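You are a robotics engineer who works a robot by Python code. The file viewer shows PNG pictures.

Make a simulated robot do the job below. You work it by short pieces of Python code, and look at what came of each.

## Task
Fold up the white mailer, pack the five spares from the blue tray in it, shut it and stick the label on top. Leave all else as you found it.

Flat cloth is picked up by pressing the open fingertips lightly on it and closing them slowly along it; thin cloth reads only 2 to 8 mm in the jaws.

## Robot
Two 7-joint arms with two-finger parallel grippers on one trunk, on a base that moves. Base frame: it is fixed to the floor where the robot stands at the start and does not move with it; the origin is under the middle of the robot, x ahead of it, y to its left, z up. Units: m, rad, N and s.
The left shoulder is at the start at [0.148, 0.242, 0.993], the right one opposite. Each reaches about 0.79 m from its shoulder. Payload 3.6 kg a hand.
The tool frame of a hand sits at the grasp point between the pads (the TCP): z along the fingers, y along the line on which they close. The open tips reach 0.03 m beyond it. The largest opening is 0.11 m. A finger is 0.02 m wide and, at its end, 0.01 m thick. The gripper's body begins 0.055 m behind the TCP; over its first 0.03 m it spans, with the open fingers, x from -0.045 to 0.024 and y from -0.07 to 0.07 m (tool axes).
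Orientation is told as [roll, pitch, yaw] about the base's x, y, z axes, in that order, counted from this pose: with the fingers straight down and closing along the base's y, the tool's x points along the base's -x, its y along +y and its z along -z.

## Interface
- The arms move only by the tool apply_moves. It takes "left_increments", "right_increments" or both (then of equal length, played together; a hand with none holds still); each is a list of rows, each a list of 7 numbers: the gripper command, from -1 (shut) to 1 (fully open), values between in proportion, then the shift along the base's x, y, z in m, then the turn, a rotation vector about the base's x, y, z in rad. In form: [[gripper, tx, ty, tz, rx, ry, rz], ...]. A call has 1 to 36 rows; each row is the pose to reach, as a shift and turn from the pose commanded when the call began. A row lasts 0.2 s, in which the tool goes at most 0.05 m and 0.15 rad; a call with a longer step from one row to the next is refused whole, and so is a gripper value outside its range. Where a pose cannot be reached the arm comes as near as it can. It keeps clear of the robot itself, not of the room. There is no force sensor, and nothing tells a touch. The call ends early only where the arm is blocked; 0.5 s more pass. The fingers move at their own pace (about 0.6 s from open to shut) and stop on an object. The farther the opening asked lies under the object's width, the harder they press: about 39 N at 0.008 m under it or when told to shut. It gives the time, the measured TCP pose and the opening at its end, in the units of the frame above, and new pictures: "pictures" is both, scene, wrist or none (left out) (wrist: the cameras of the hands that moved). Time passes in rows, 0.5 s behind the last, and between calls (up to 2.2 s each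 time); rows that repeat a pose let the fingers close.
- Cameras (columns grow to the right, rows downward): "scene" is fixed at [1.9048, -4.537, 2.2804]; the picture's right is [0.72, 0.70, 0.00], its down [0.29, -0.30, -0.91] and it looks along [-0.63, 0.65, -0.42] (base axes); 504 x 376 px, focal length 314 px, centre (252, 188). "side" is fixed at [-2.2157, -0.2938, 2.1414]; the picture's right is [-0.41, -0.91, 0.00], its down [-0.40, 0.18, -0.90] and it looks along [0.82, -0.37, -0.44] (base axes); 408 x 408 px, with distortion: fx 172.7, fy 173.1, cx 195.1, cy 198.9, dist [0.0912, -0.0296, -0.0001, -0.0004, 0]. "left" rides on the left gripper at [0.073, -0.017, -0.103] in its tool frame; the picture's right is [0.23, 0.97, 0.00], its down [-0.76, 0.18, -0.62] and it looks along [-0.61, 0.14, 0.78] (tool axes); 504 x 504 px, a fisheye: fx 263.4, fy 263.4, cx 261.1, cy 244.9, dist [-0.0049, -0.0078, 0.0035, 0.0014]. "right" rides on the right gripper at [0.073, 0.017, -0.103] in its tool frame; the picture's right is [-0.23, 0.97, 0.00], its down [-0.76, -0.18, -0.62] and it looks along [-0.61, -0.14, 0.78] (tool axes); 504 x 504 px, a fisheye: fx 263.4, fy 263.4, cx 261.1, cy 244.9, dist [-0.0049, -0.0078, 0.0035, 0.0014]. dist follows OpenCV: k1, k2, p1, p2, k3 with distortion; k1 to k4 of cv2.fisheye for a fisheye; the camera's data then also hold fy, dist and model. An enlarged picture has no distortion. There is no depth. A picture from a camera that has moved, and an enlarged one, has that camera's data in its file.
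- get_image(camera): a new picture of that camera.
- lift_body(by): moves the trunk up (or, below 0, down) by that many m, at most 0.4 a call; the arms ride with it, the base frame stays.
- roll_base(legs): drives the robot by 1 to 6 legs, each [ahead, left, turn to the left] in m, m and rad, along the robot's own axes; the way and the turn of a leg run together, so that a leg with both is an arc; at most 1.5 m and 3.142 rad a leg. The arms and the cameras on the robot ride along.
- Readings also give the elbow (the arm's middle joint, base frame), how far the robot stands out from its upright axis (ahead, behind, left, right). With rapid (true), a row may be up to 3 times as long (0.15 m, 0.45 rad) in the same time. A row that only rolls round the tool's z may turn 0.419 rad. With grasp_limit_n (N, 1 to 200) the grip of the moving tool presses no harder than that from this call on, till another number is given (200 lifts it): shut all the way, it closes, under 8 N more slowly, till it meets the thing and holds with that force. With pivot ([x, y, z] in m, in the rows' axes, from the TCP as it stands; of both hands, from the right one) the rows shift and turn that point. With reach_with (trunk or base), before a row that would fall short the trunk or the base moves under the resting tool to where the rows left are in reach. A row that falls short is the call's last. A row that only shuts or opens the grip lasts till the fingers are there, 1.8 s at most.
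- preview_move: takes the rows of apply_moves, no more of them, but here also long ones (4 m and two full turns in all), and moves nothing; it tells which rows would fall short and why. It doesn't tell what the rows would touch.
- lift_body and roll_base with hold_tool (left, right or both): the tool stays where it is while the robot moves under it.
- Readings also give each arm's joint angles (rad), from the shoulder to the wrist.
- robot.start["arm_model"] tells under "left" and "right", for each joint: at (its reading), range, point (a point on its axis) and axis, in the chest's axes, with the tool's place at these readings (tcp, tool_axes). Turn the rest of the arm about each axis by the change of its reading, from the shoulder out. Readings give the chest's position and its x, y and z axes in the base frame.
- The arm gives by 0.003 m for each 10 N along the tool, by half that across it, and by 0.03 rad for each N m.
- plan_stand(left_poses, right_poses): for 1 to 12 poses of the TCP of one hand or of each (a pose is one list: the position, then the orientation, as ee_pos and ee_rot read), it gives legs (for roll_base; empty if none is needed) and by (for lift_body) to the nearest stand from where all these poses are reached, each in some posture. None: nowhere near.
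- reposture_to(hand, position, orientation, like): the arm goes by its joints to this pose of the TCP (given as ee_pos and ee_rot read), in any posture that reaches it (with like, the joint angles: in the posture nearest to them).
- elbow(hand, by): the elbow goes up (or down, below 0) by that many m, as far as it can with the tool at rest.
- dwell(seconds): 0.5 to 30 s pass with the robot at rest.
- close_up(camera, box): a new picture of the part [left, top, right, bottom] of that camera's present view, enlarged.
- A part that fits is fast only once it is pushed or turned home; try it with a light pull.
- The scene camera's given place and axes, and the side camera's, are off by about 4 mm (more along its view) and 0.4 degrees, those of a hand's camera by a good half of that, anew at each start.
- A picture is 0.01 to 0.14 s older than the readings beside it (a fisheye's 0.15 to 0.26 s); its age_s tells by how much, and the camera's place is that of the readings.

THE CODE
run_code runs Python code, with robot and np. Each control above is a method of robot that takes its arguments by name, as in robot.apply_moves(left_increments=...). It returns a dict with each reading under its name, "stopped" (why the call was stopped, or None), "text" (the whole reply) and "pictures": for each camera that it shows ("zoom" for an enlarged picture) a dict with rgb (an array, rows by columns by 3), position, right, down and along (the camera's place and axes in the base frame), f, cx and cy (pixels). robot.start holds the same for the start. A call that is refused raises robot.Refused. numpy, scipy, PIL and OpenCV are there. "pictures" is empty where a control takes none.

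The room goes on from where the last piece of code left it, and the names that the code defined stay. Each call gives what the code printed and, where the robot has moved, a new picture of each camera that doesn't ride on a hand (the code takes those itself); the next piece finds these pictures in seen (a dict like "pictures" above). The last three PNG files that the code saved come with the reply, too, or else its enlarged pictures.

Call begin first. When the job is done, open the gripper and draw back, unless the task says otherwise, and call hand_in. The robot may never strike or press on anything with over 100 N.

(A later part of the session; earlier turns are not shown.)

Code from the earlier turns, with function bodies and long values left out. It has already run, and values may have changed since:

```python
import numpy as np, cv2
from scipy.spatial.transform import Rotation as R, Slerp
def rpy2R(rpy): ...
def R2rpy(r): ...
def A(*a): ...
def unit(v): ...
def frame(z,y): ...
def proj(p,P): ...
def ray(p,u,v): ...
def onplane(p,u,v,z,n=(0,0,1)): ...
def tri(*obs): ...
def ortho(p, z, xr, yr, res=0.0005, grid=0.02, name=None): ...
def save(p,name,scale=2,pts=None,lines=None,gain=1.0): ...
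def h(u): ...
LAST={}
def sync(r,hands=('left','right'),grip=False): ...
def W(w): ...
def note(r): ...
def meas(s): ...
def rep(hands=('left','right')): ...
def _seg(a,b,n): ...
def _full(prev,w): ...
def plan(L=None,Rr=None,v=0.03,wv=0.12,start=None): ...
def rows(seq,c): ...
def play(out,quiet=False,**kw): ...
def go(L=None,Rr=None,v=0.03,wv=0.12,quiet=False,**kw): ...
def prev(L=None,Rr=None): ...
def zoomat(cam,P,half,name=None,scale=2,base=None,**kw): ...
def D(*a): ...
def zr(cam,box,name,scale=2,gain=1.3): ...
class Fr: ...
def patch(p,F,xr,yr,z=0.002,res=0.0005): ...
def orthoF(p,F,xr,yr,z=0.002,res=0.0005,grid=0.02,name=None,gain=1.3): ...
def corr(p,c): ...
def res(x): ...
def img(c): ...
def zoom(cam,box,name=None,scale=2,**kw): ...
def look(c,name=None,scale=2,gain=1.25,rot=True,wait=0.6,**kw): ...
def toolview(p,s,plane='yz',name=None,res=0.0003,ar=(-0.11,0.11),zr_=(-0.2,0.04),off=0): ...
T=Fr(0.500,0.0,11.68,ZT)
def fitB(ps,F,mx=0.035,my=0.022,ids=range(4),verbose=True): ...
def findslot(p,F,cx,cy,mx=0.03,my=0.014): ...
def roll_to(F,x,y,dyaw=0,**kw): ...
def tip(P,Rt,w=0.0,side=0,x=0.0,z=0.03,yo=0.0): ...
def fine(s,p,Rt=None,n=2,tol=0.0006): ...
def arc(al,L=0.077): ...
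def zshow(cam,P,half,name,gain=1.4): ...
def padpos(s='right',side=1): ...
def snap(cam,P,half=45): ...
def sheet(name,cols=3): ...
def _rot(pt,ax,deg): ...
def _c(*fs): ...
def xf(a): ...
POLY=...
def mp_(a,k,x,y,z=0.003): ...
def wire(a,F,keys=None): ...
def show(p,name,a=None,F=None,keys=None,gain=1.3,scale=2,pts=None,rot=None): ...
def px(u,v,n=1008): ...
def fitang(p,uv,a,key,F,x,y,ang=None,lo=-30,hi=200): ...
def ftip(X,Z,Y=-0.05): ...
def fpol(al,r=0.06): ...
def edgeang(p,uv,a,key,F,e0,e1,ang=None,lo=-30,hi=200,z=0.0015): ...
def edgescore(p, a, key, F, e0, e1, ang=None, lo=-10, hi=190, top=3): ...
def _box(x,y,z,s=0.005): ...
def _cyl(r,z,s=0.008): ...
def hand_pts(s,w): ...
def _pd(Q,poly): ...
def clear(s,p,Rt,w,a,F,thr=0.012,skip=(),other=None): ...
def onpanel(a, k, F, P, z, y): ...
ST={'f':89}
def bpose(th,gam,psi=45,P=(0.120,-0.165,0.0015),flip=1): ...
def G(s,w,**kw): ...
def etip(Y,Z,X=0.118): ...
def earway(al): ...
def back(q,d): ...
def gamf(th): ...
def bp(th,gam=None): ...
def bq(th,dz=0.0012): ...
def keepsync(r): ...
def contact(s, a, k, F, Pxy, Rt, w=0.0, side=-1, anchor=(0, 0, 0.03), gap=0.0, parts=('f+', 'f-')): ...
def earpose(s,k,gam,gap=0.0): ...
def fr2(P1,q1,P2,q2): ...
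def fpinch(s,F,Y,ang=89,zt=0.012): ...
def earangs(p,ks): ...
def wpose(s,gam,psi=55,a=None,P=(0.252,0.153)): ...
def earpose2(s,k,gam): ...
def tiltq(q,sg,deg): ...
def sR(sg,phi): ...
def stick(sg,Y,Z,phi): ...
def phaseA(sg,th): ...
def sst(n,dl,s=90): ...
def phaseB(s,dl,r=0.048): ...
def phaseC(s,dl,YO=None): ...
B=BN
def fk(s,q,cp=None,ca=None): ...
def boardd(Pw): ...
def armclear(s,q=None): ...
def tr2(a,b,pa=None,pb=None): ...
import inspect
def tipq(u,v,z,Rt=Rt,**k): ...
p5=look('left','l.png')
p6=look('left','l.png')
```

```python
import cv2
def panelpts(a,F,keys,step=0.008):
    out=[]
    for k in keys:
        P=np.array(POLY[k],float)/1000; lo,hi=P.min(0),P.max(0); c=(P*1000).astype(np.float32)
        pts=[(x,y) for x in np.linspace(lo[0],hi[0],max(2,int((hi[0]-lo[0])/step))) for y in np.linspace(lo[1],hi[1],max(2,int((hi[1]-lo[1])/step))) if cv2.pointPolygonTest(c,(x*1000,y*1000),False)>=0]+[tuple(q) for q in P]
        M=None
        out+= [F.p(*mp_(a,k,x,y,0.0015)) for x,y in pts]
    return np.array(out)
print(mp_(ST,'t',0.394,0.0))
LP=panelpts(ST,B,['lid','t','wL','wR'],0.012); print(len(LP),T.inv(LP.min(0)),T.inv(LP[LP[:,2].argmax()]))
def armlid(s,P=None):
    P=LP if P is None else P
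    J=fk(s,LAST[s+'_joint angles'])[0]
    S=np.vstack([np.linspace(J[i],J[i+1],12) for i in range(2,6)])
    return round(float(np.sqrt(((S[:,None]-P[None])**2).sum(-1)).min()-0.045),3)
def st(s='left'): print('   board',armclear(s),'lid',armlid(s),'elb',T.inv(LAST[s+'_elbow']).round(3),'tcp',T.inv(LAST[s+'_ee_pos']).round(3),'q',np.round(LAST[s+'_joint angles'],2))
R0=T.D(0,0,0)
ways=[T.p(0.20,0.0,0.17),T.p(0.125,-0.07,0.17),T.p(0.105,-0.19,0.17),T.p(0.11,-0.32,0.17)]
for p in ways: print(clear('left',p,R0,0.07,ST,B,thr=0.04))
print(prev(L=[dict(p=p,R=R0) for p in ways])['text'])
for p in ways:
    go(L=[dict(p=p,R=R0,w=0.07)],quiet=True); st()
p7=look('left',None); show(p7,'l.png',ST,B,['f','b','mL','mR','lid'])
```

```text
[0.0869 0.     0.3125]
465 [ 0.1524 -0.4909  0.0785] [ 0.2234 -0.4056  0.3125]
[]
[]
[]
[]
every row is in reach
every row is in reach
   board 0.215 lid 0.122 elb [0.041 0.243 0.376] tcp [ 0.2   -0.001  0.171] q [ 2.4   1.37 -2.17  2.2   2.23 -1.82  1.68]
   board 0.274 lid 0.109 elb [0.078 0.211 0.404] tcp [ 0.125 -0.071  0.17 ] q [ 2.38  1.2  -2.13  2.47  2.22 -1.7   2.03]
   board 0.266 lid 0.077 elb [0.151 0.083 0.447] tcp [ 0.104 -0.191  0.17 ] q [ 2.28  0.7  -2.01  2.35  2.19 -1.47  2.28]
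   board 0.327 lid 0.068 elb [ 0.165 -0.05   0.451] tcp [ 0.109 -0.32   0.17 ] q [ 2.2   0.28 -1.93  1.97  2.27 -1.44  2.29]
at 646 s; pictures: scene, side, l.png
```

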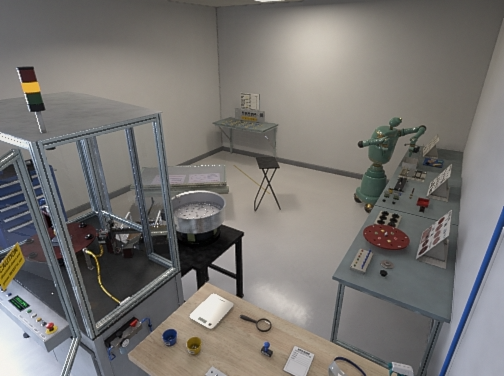

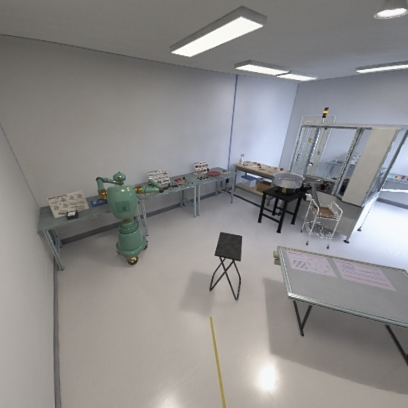

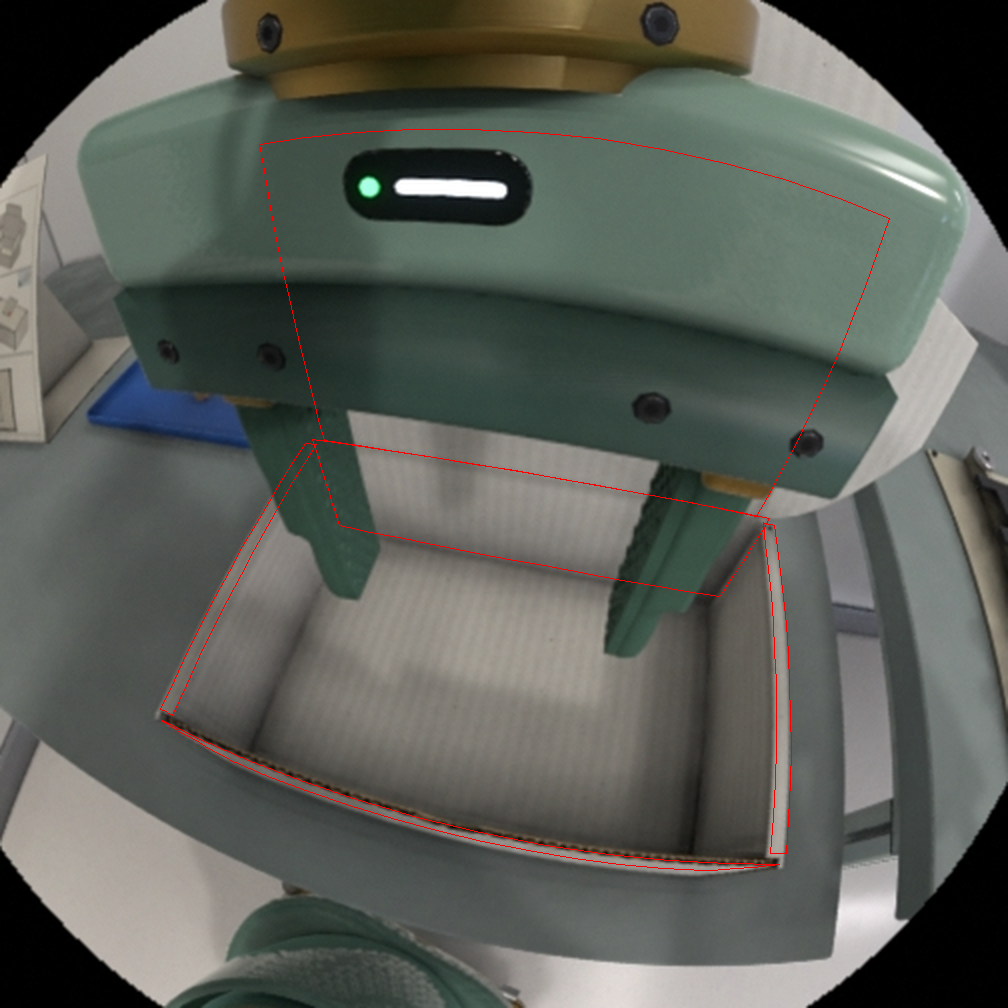

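```python
IT={'yellow':dict(u=0.437,v=-0.1135,yaw=37.6,w=0.032,pitch=0,X=-0.026,Y=-0.036,by=-90),
    'brown':dict(u=0.357,v=-0.0115,yaw=-50.3,w=0.047,pitch=-12,X=0.039,Y=0.004,by=0),
    'grey':dict(u=0.381,v=0.0738,yaw=-21.5,w=0.040,pitch=-12,X=0.044,Y=0.070,by=0),
    'green':dict(u=0.4587,v=0.0507,yaw=-2,w=0.060,pitch=-12,X=0.044,Y=-0.066,by=0),
    'nest':dict(u=0.3213,v=-0.0985,yaw=-90,w=0.055,pitch=0,X=-0.018,Y=0.060,by=0)}
def pickq(n,z): i=IT[n]; return tipq(i['u'],i['v'],z,T.D(0,i['pitch'],i['yaw']))
def placeq(n,z): i=IT[n]; Rp=B.D(0,i['pitch'],i['by']); return dict(p=B.p(i['X'],i['Y'],z)-Rp.apply([0,0,0.03]),R=Rp)
for n in IT:
    a=pickq(n,0.010); b=placeq(n,0.011); c=placeq(n,0.12)
    print(n,clear('left',a['p'],a['R'],IT[n]['w']+0.025,ST,B,thr=0.03),clear('left',b['p'],b['R'],IT[n]['w']+0.008,ST,B,thr=0.02),clear('left',c['p'],c['R'],IT[n]['w']+0.008,ST,B,thr=0.02))
def toTray(n):
    i=IT[n]
    go(L=[dict(p=p,R=R0,w=i['w']+0.026) for p in ways[2::-1]]+[dict(p=T.p(0.32,0.0,0.15),R=R0)],quiet=True,v=0.04)
def over(n):
    go(L=[pickq(n,0.075)],quiet=True,wv=0.14); st()
    go(L=[pickq(n,0.04)],v=0.015); st()
toTray('yellow'); over('yellow')
p8=look('left','l.png')
orthoF(p8,T,(0.36,0.52),(-0.19,-0.03),z=0.026,res=0.0002,grid=0.01,name='o.png')
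```

```text
yellow ['f+-table 10', 'f--table 10'] ['body-f 14', 'f+-base 8', 'f+-table 11', 'f--base 8', 'f--f 20', 'f--table 11'] []
brown ['f+-table 6', 'f--table 9'] ['body-lid 14', 'f+-base 4', 'f+-table 7', 'f--base 7', 'f--table 10'] ['body-lid 16']
grey ['f+-table 6', 'f--table 9'] ['body-lid 9', 'body-beL 18', 'body-sL 8', 'body-mL 4', 'body-iL 5', 'f+-base 5', 'f+-beL 11', 'f+-sL 16', 'f+-mL 10', 'f+-iL 9', 'f+-table 8', 'f--base 7', 'f--table 10'] ['body-lid 11', 'body-t 17']
green ['f+-table 6', 'f--table 10'] ['body-lid 9', 'body-beR 18', 'body-sR 10', 'body-mR 8', 'body-iR 9', 'f+-base 4', 'f+-table 7', 'f--base 7', 'f--b 19', 'f--beR 7', 'f--sR 10', 'f--mR 4', 'f--iR 3', 'f--table 10'] ['body-lid 11', 'body-t 17']
nest ['f+-table 10', 'f--table 10'] ['body-sL 15', 'body-mL 13', 'body-iL 14', 'f+-base 8', 'f+-feL 17', 'f+-sL 18', 'f+-mL 13', 'f+-iL 11', 'f+-table 11', 'f--base 8', 'f--table 11'] []
   board 0.21 lid 0.137 elb [0.186 0.016 0.361] tcp [ 0.437 -0.113  0.105] q [ 1.92  0.5  -2.12  0.85  2.44 -1.54  1.89]
left p [ 0.9501 -0.0243  0.8513] rpy [ 0.  -0.3 61.1] w 0.0576 err mm [-0.8 -1.6  0.8] deg [ 0.3 -0.2 11.8] q [ 1.85  0.49 -2.11  0.82  2.4  -1.48  1.86] elb [0.68 0.05 1.12]
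   board 0.206 lid 0.119 elb [0.188 0.009 0.342] tcp [ 0.436 -0.115  0.071] q [ 1.85  0.49 -2.11  0.82  2.4  -1.48  1.86]
at 654 s; pictures: scene, side, l.png, o.png
```

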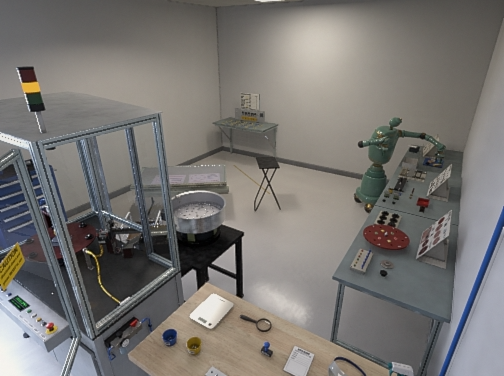

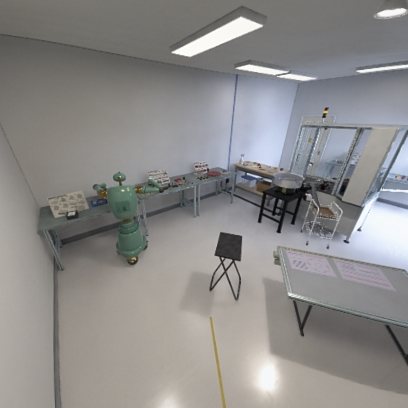

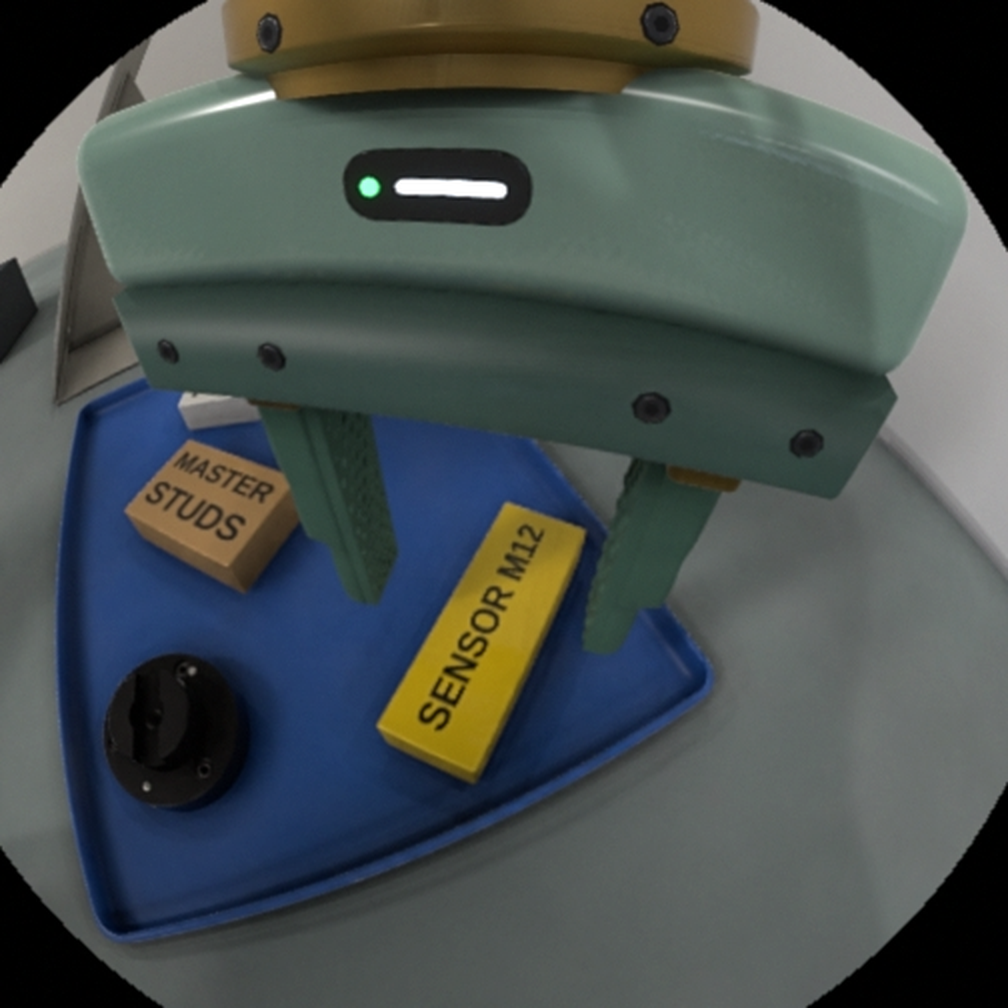

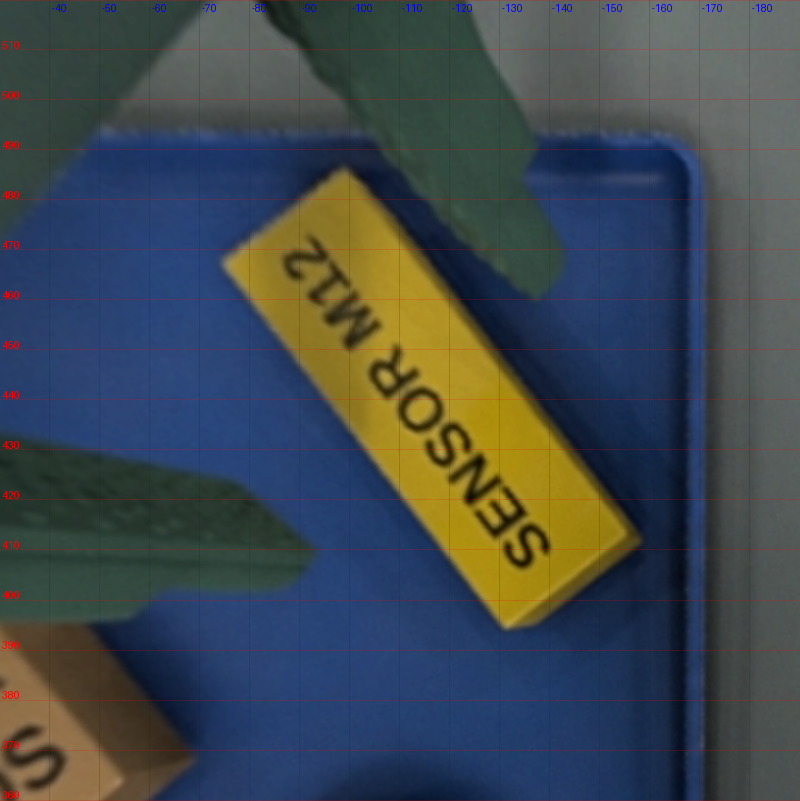

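```python
Rdown=R0; R0=R.from_euler('z',-T.yaw,degrees=True)*Rdown
print(R0.as_matrix().round(4))
import types
def names(c):
    s=set(c.co_names)
    for k in c.co_consts:
        if isinstance(k,types.CodeType): s|=names(k)
    return s
used={}
for k,f in list(globals().items()):
    fs=[f] if isinstance(f,types.FunctionType) else ([m for m in vars(f).values() if isinstance(m,types.FunctionType)] if isinstance(f,type) and f.__name__=='Fr' else [])
    for g_ in fs:
        if g_.__globals__ is globals():
            for n_ in names(g_.__code__):
                if n_ in globals() and not isinstance(globals()[n_],(types.ModuleType,)): used.setdefault(n_,[]).append(k)
print({k:v[:4] for k,v in used.items() if not callable(globals()[k])})
print([k for k in used if callable(globals()[k])])
def toTray(n):
    i=IT[n]
    go(L=[dict(p=p,R=Rdown,w=i['w']+0.026) for p in ways[2::-1]]+[dict(p=T.p(0.32,0.0,0.15),R=Rdown)],quiet=True,v=0.04)
rep()
```

```text
[[-1.  0.  0.]
 [ 0.  1.  0.]
 [ 0.  0. -1.]]
{'robot': ['zoom', 'play', 'prev', 'img'], 'CAL': ['zoom', 'img'], 'R0': ['rpy2R', 'R2rpy', 'toTray'], 'CMD': ['sync', 'rep', 'plan', 'play'], 'LAST': ['note', 'meas', 'rep', 'roll_to'], 'o': ['Fr', 'Fr', 'Fr', 'Fr'], 'p': ['patch', 'fitB', 'roll_to', 'wire'], 'views': ['res'], 'obs': ['res'], 'ZT': ['fitB', 'roll_to', 'fr2'], 'T': ['fitB', 'roll_to', '_box', 'clear'], 'ims': ['snap', 'sheet'], 'HZ': ['xf', 'wire'], 'POLY': ['wire', 'clear', 'contact', 'panelpts'], 'Rf': ['ftip', 'etip'], 'B': ['ftip', 'bpose', 'etip', 'earpose'], '_WR': ['hand_pts'], '_BODY': ['hand_pts'], 'BOARD': ['clear', 'boardd'], 'ST': ['bpose', 'earpose', 'earangs', 'wpose'], 'off': ['earway'], 'PS': ['bp'], 'PP': ['bp'], 'v': ['contact', 'tiltq'], 'XS': ['stick', 'phaseB', 'phaseC'], 'AM': ['fk'], 'tz2':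 ['tr2'], 'tz1': ['tr2'], 'LP': ['armlid'], 'IT': ['pickq', 'placeq', 'toTray'], 'ways': ['toTray']}
['corr', 'save', 'R', 'unit', 'ray', 'proj', 'rpy2R', 'meas', 'Slerp', 'W', '_full', '_seg', 'rows', 'sync', 'note', 'rep', 'plan', 'play', 'zoom', 'img', 'A', 'D', 'frame', 'patch', 'findslot', 'Fr', 'go', 'zoomat', 'clear', '_c', '_rot', 'xf', 'wire', 'mp_', 'tip', 'ftip', '_box', '_pd', 'hand_pts', 'onpanel', 'etip', 'bpose', 'gamf', 'bp', 'contact', 'edgescore', 'sR', 'stick', 'sst', 'boardd', 'fk', 'tri', 'px', 'armclear', 'armlid', 'tipq', 'pickq', 'st', 'names']
left p [ 0.9502 -0.0243  0.8514] rpy [-0.1 -0.3 61.1] w 0.0576 err mm [-0.7 -1.6  0.9] deg [ 0.2 -0.3  0.1] q [ 1.85  0.49 -2.11  0.82  2.4  -1.48  1.86] elb [0.68 0.05 1.12]
right p [ 0.484 -0.714  1.002] rpy [-0.1 -0.1 38.7] w 0.0394 err mm [ 0.2  0.3 -0.3] deg [0. 0. 0.] q [ 2.04  1.88 -1.46  2.46  2.69 -2.36  0.71] elb [ 0.23 -0.82  1.1 ]
at 654 s; pictures: none, as the robot has not moved
```

```python
IT['yellow'].update(u=0.439,v=-0.1145); IT['green']['Y']=-0.063; IT['brown']['Y']=0.007; IT['grey']['Y']=0.069
def grab(n,lim=15):
    go(L=[pickq(n,0.04)],v=0.015,quiet=True)
    go(L=[pickq(n,0.0105)],v=0.008)
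    zpick=T.inv(meas('left')[0])[2]-T.inv(pickq(n,0.0105)['p'])[2]
    go(L=[dict(g=-1,n=7)],grasp_limit_n=lim)
    IT[n]['wm']=LAST['left_width']; IT[n]['dz']=zpick
    go(L=[pickq(n,0.05)],v=0.012,quiet=True)
    go(L=[pickq(n,0.12)],v=0.03); st()
grab('yellow')
p8=look('left','l.png')
```

```text
left p [ 0.9539 -0.0242  0.8214] rpy [-0.1 -0.2 49.2] w 0.0576 err mm [ 0.8 -0.9  0.4] deg [ 0.1 -0.2 -0.1] q [ 1.76  0.46 -2.04  0.74  2.34 -1.46  1.61] elb [0.68 0.04 1.1 ]
left p [ 0.9541 -0.0244  0.8213] rpy [ 0.1 -0.1 49.2] w 0.031 err mm [ 1.  -1.1  0.3] deg [ 0.1 -0.  -0.1] q [ 1.75  0.46 -2.04  0.73  2.35 -1.46  1.61] elb [0.68 0.04 1.1 ]
left p [ 0.9527 -0.0233  0.9311] rpy [ 0.1 -0.2 49.3] w 0.031 err mm [-0.4 -0.   0.6] deg [ 0.2 -0.1 -0. ] q [ 1.96  0.51 -2.04  0.84  2.45 -1.69  1.74] elb [0.67 0.05 1.16]
   board 0.218 lid 0.159 elb [0.182 0.018 0.378] tcp [ 0.439 -0.114  0.151] q [ 1.96  0.51 -2.04  0.84  2.45 -1.69  1.74]
at 662 s; pictures: scene, side, l.png
```

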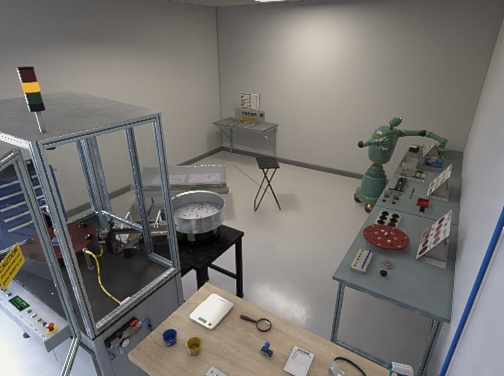

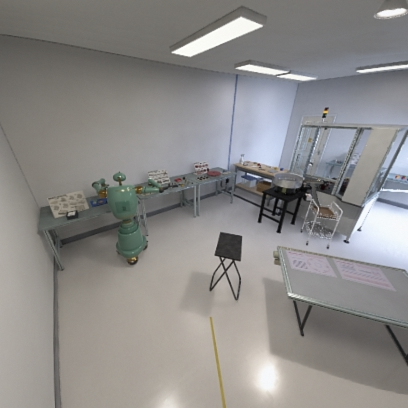

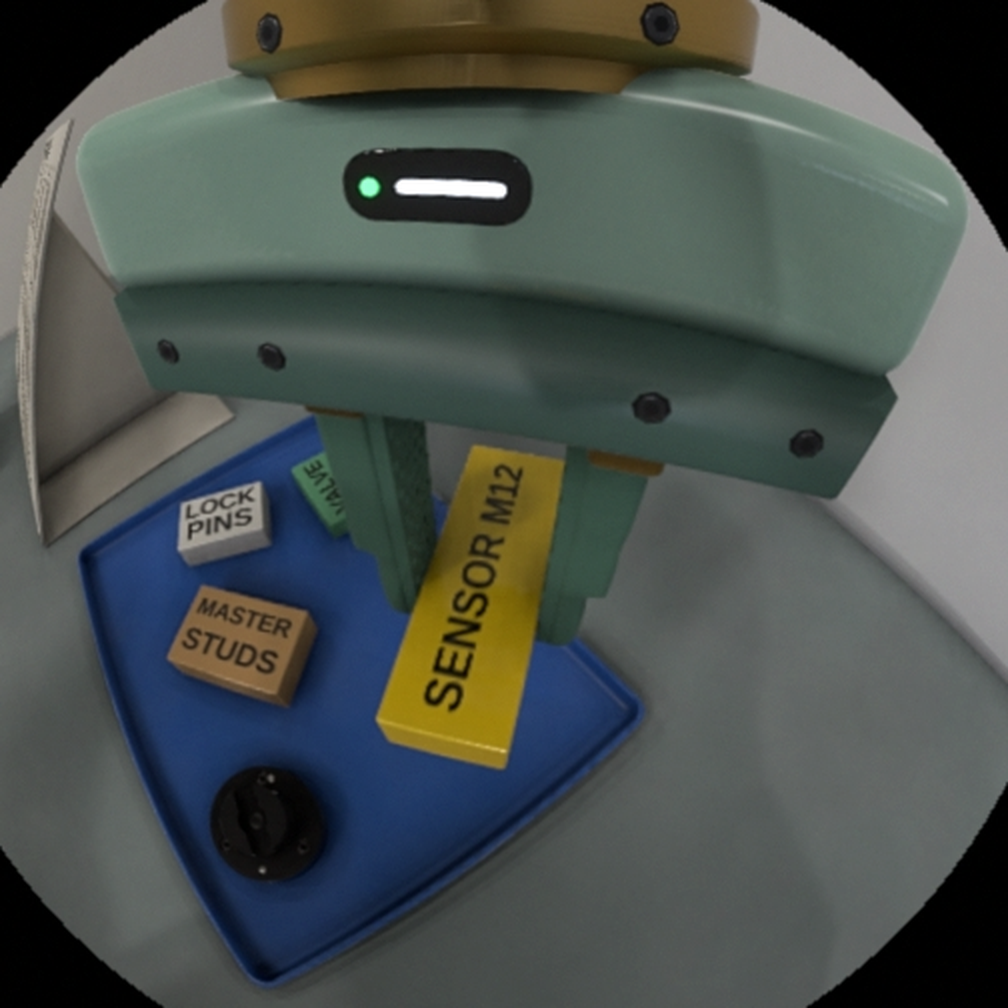

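```python
def toBox(n):
    go(L=[dict(p=T.p(0.32,0.0,0.165),R=Rdown)]+[dict(p=p,R=Rdown) for p in ways[:3]],quiet=True,v=0.035); st()
    i=IT[n]; go(L=[dict(p=B.p(-0.025,min(i['Y'],0.06),0.17),R=Rdown)],quiet=True)
    go(L=[placeq(n,0.12)],quiet=True,wv=0.14); st()
def put(n,op=0.008,z=0.012):
    go(L=[placeq(n,0.06)],v=0.015,quiet=True); st()
    go(L=[placeq(n,0.025)],v=0.012,quiet=True)
    go(L=[placeq(n,z)],v=0.005); st()
    go(L=[dict(w=IT[n]['wm']+op,n=4)],quiet=True)
    go(L=[placeq(n,0.045)],v=0.01,quiet=True)
    go(L=[placeq(n,0.125)],v=0.03,quiet=True)
    go(L=[dict(p=B.p(-0.025,0.0,0.17),R=Rdown,w=0.10)],quiet=True,wv=0.14); st()
toBox('yellow'); put('yellow',0.012)
p8=look('left','l.png')
orthoF(p8,B,(-0.10,0.10),(-0.14,0.14),z=0.024,res=0.0003,grid=0.02,name='o.png')
```

```text
board 0.257 lid 0.076 elb [0.153 0.082 0.441] tcp [ 0.104 -0.193  0.17 ] q [ 2.2   0.71 -1.95  2.34  2.18 -1.53  2.31]
   board 0.298 lid 0.027 elb [ 0.182 -0.076  0.355] tcp [ 0.11  -0.356  0.151] q [ 1.84  0.22 -1.63  1.84  2.18 -1.82  0.92]
   board 0.285 lid 0.012 elb [ 0.179 -0.076  0.312] tcp [ 0.109 -0.356  0.091] q [ 1.69  0.22 -1.67  1.82  2.01 -1.77  0.9 ]
left p [ 0.6796 -0.3285  0.821 ] rpy [ -0.2  -0.1 -78.4] w 0.031 err mm [ 0.8 -1.9 -1.5] deg [-0.1  0.1 -0.1] q [ 1.59  0.21 -1.71  1.77  1.87 -1.72  0.86] elb [ 0.69 -0.04  1.06]
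   board 0.278 lid 0.014 elb [ 0.174 -0.08   0.279] tcp [ 0.109 -0.358  0.04 ] q [ 1.59  0.21 -1.71  1.77  1.87 -1.72  0.86]
   board 0.318 lid 0.069 elb [ 0.169 -0.049  0.442] tcp [ 0.109 -0.32   0.171] q [ 2.15  0.29 -1.89  1.96  2.26 -1.49  2.33]
at 681 s; pictures: scene, side, l.png, o.png
```

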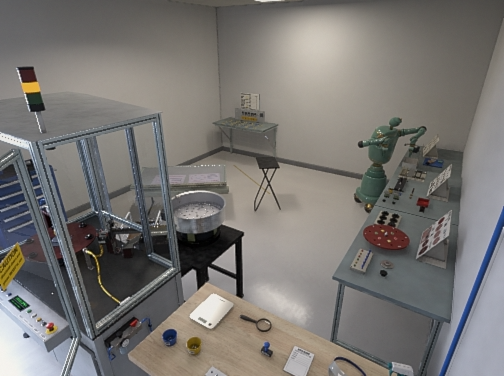

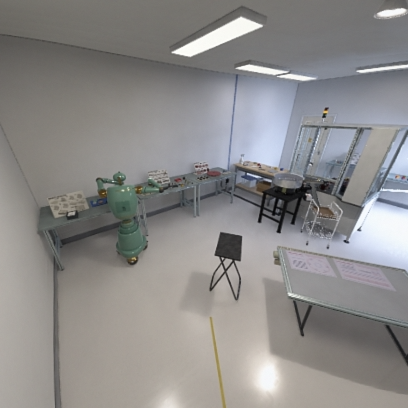

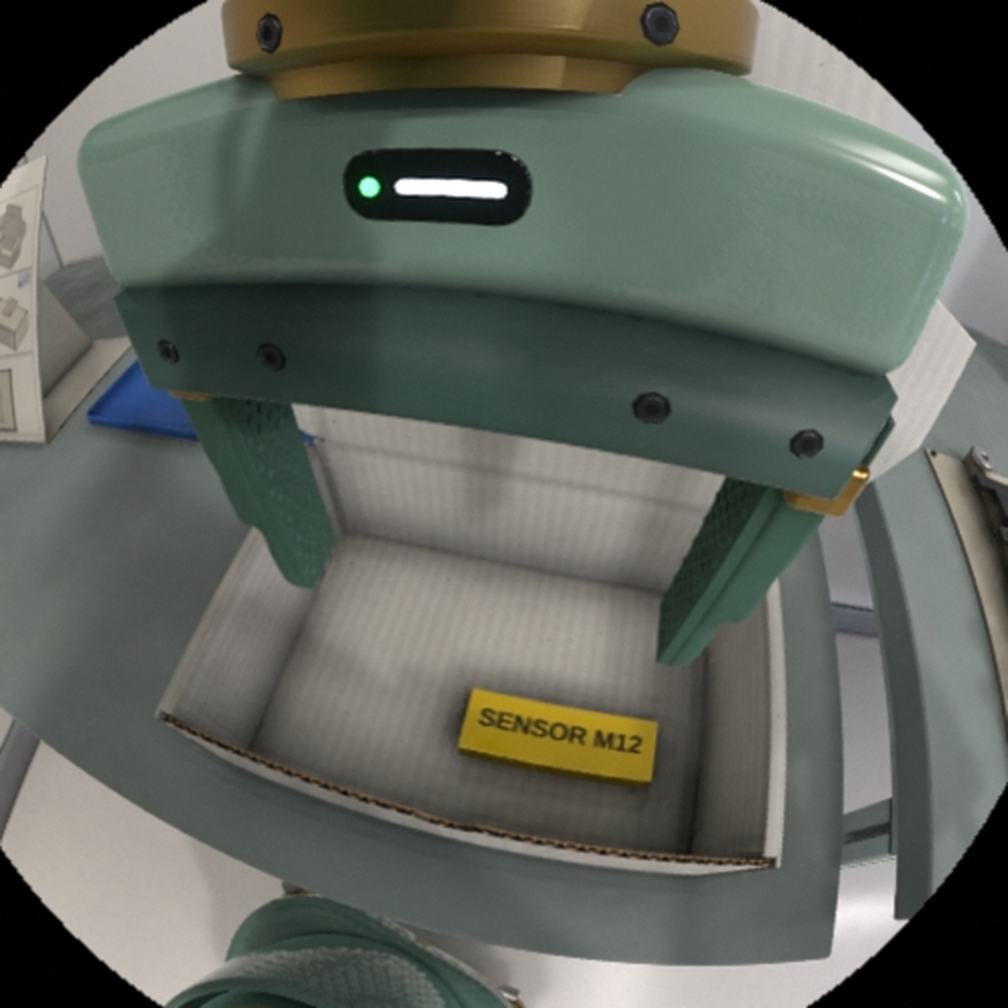

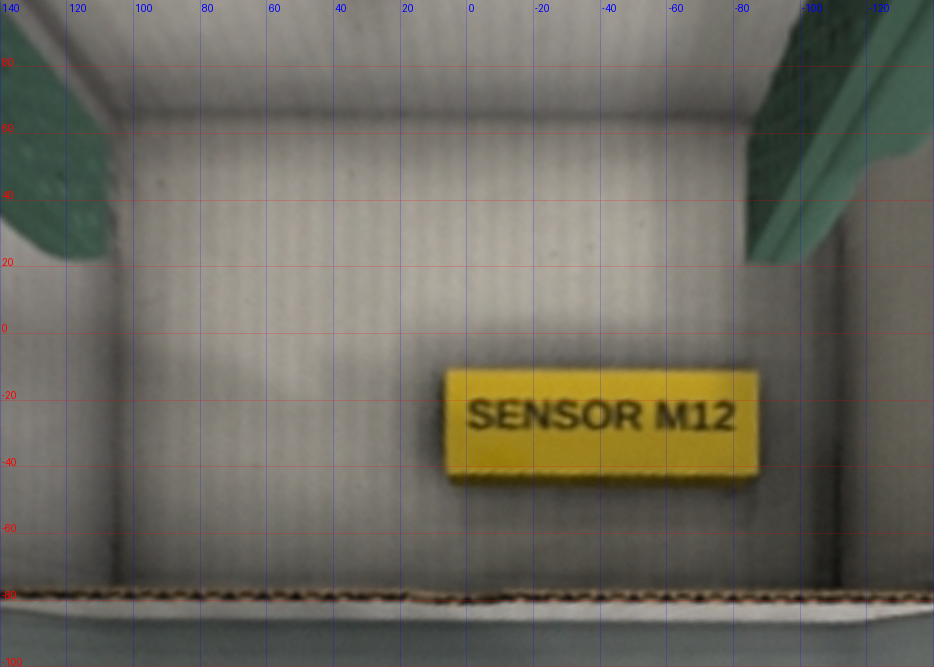

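```python
def guard(s='left',thr=0.035,by=0.06):
    if armlid(s)<thr or armclear(s)<thr:
        r=robot.elbow(hand=s,by=by); note(r)
        print('   elbow up', r['stopped'])
    st(s)
def toBox(n):
    go(L=[dict(p=T.p(0.32,0.0,0.165),R=Rdown)]+[dict(p=p,R=Rdown) for p in ways[:3]],quiet=True,v=0.035); st()
    i=IT[n]; q=placeq(n,0.125); q0=dict(q,p=q['p']-B.v(max(0,i['X']+0.01),0,0))
    go(L=[q0],quiet=True,wv=0.14); guard(thr=0.06)
    go(L=[q],quiet=True,v=0.015); guard()
def put(n,op=0.007,z=0.012):
    go(L=[placeq(n,0.08)],v=0.015,quiet=True); guard()
    go(L=[placeq(n,0.04)],v=0.015,quiet=True); guard()
    go(L=[placeq(n,z)],v=0.006); st()
    go(L=[dict(w=IT[n]['wm']+op,n=4)],quiet=True)
    go(L=[placeq(n,0.045)],v=0.01,quiet=True)
    go(L=[placeq(n,0.125)],v=0.03,quiet=True)
    go(L=[dict(p=B.p(-0.025,0.0,0.17),R=Rdown,w=0.10)],quiet=True,wv=0.14); st()
def over(n):
    go(L=[pickq(n,0.09)],quiet=True,wv=0.14); guard()
    go(L=[pickq(n,0.045)],v=0.015); guard()
    p=look('left','l.png'); i=IT[n]
    orthoF(p,T,(i['u']-0.07,i['u']+0.07),(i['v']-0.07,i['v']+0.07),z=0.023,res=0.0002,grid=0.01,name='o.png'); return p
toTray('brown'); over('brown');
```

```text
board 0.126 lid 0.144 elb [0.1   0.197 0.351] tcp [ 0.353 -0.008  0.12 ] q [ 1.87  1.17 -1.81  1.61  2.04 -1.43  0.28]
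left p [0.8484 0.0632 0.8539] rpy [ -0.2 -12.2 -38.4] w 0.0731 err mm [ 1.3 -1.7 -0.9] deg [-0.3 -0.   0.2] q [ 1.83  1.14 -1.88  1.59  1.97 -1.28  0.22] elb [0.57 0.21 1.12]
   board 0.114 lid 0.14 elb [0.107 0.189 0.334] tcp [ 0.354 -0.009  0.073] q [ 1.83  1.14 -1.88  1.59  1.97 -1.28  0.22]
at 688 s; pictures: scene, side, l.png, o.png
```

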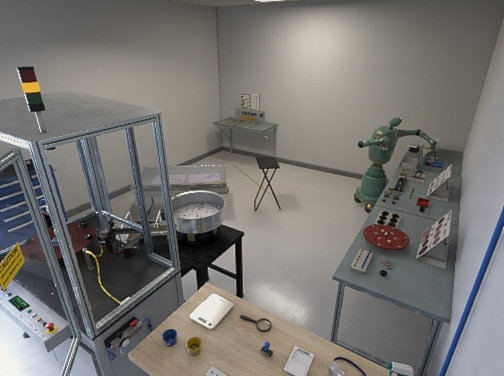

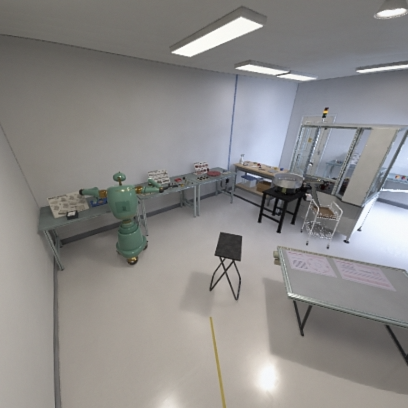

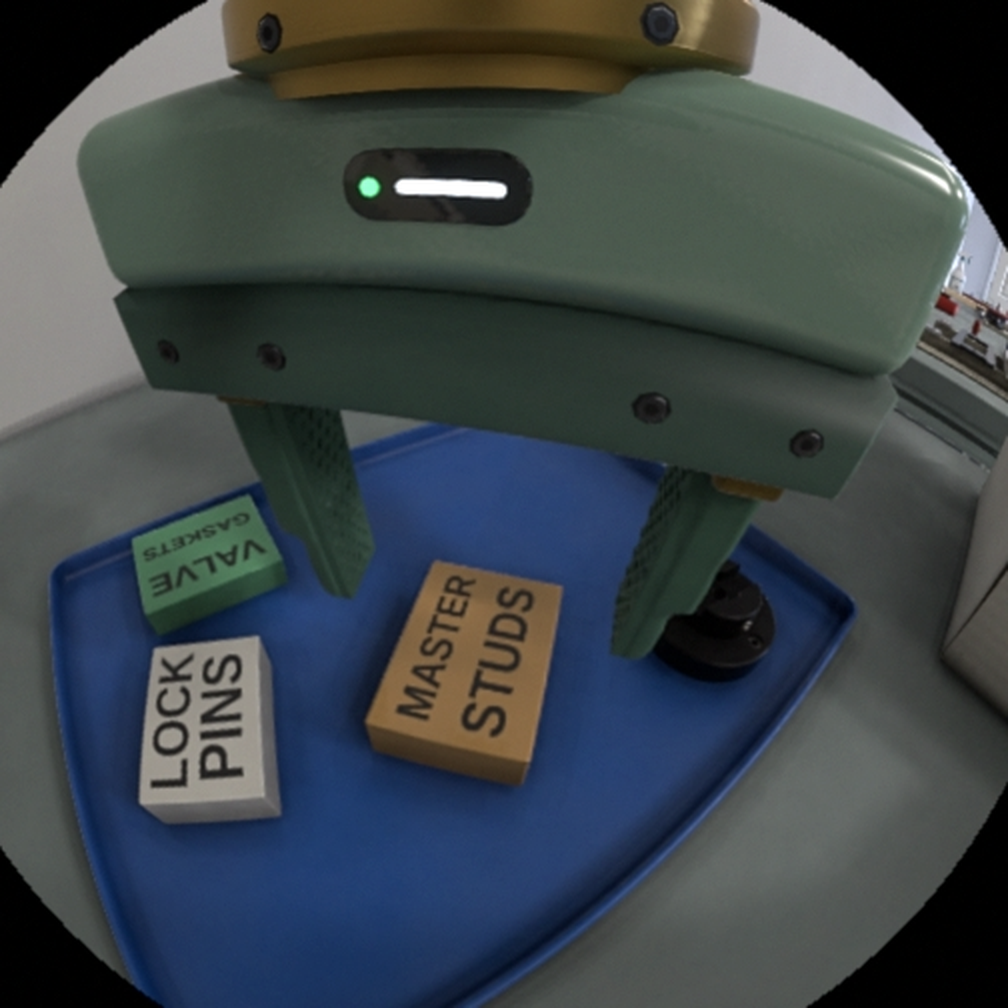

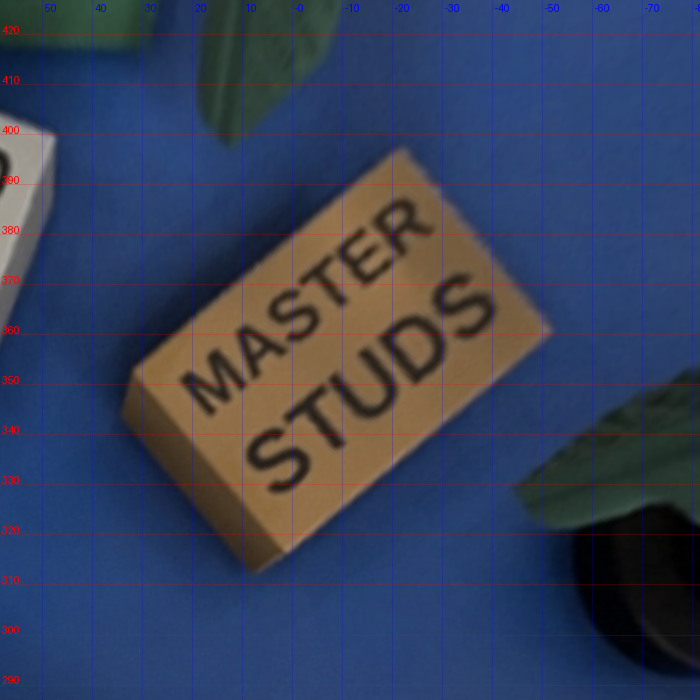

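```python
IT['brown'].update(v=-0.0105)
grab('brown')
assert LAST['left_width']>0.04
toBox('brown')
p8=look('left','l.png')
```

```text
left p [0.8487 0.0648 0.8184] rpy [ -0.2 -12.2 -38.4] w 0.0731 err mm [ 1.8 -1.1 -1.9] deg [-0.3 -0.   0.2] q [ 1.74  1.12 -1.88  1.55  1.92 -1.19  0.18] elb [0.57 0.2  1.1 ]
left p [0.8488 0.0643 0.8187] rpy [ -0.3 -12.1 -38.4] w 0.0473 err mm [ 1.9 -1.6 -1.6] deg [-0.3  0.1  0.2] q [ 1.74  1.12 -1.88  1.55  1.92 -1.19  0.18] elb [0.57 0.2  1.1 ]
left p [0.8472 0.0643 0.9306] rpy [ -0.2 -12.  -38.4] w 0.0473 err mm [ 0.3 -1.6  0.8] deg [-0.2  0.1  0.1] q [ 1.98  1.17 -1.84  1.62  2.11 -1.51  0.31] elb [0.56 0.21 1.14]
   board 0.135 lid 0.153 elb [0.098 0.197 0.36 ] tcp [ 0.353 -0.007  0.15 ] q [ 1.98  1.17 -1.84  1.62  2.11 -1.51  0.31]
   board 0.255 lid 0.075 elb [0.156 0.084 0.438] tcp [ 0.105 -0.191  0.171] q [ 2.2   0.72 -1.95  2.34  2.19 -1.54  2.31]
   board 0.33 lid 0.079 elb [ 0.163 -0.064  0.445] tcp [ 0.12  -0.316  0.155] q [ 2.16  0.25 -1.94  2.06  2.03 -1.5   2.52]
   board 0.309 lid 0.037 elb [ 0.172 -0.044  0.434] tcp [ 0.169 -0.314  0.154] q [ 2.12  0.31 -1.95  1.93  2.03 -1.52  2.35]
at 702 s; pictures: scene, side, l.png
```

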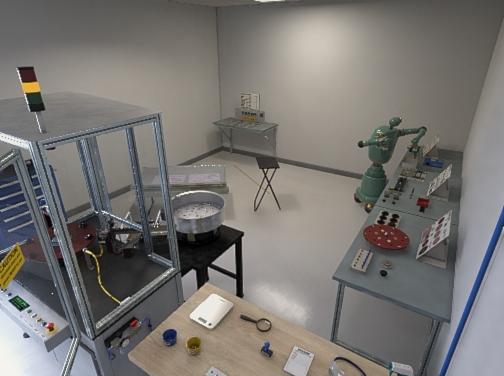

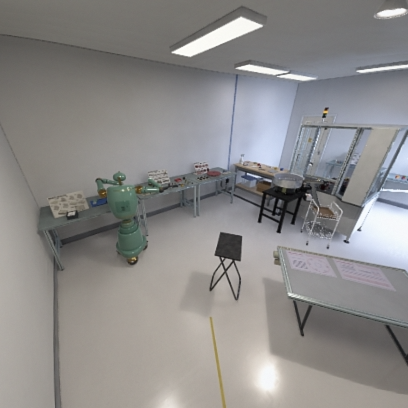

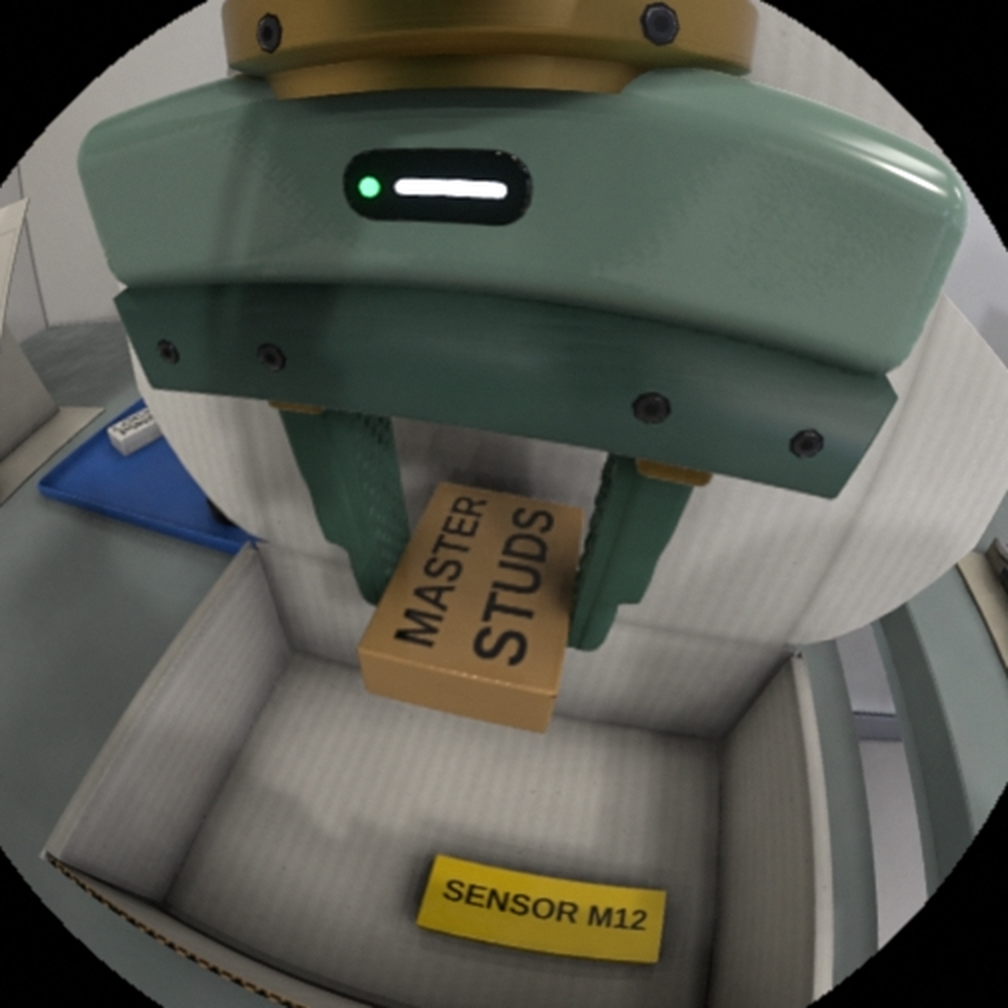

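```python
put('brown',z=0.0112)
p8=look('left','l2.png')
toTray('grey'); over('grey');
```

```text
elbow up None
   board 0.362 lid 0.038 elb [ 0.15  -0.08   0.467] tcp [ 0.169 -0.315  0.111] q [ 2.25  0.16 -2.24  1.92  1.95 -1.13  2.26]
   elbow up None
   board 0.431 lid 0.037 elb [ 0.12  -0.142  0.492] tcp [ 0.166 -0.314  0.069] q [ 2.35 -0.08 -2.52  1.89  1.96 -0.72  2.17]
left p [ 0.7285 -0.2729  0.8232] rpy [  0.1 -12.3  11.6] w 0.0473 err mm [ 0.8 -0.3  2.2] deg [ 0.1 -0.2 -0. ] q [ 2.23 -0.02 -2.47  1.87  1.82 -0.83  2.27] elb [ 0.67 -0.1   1.23]
   board 0.397 lid 0.035 elb [ 0.143 -0.132  0.453] tcp [ 0.169 -0.314  0.043] q [ 2.23 -0.02 -2.47  1.87  1.82 -0.83  2.27]
   board 0.376 lid 0.07 elb [ 0.14  -0.066  0.499] tcp [ 0.11  -0.32   0.172] q [ 2.37  0.2  -2.11  1.96  2.34 -1.21  2.14]
   board 0.057 lid 0.214 elb [0.08  0.217 0.355] tcp [0.375 0.077 0.119] q [ 1.96  1.24 -1.93  1.5   2.   -1.4   0.58]
left p [0.8511 0.1488 0.8548] rpy [  0.1 -12.3  -9.9] w 0.0669 err mm [-0.9 -1.7 -0. ] deg [ 0.  -0.3 -0. ] q [ 1.88  1.22 -1.98  1.47  1.94 -1.23  0.53] elb [0.55 0.22 1.13]
   board 0.056 lid 0.207 elb [0.09  0.209 0.345] tcp [0.374 0.075 0.074] q [ 1.88  1.22 -1.98  1.47  1.94 -1.23  0.53]
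at 720 s; pictures: scene, side, l2.png, l.png, o.png
```

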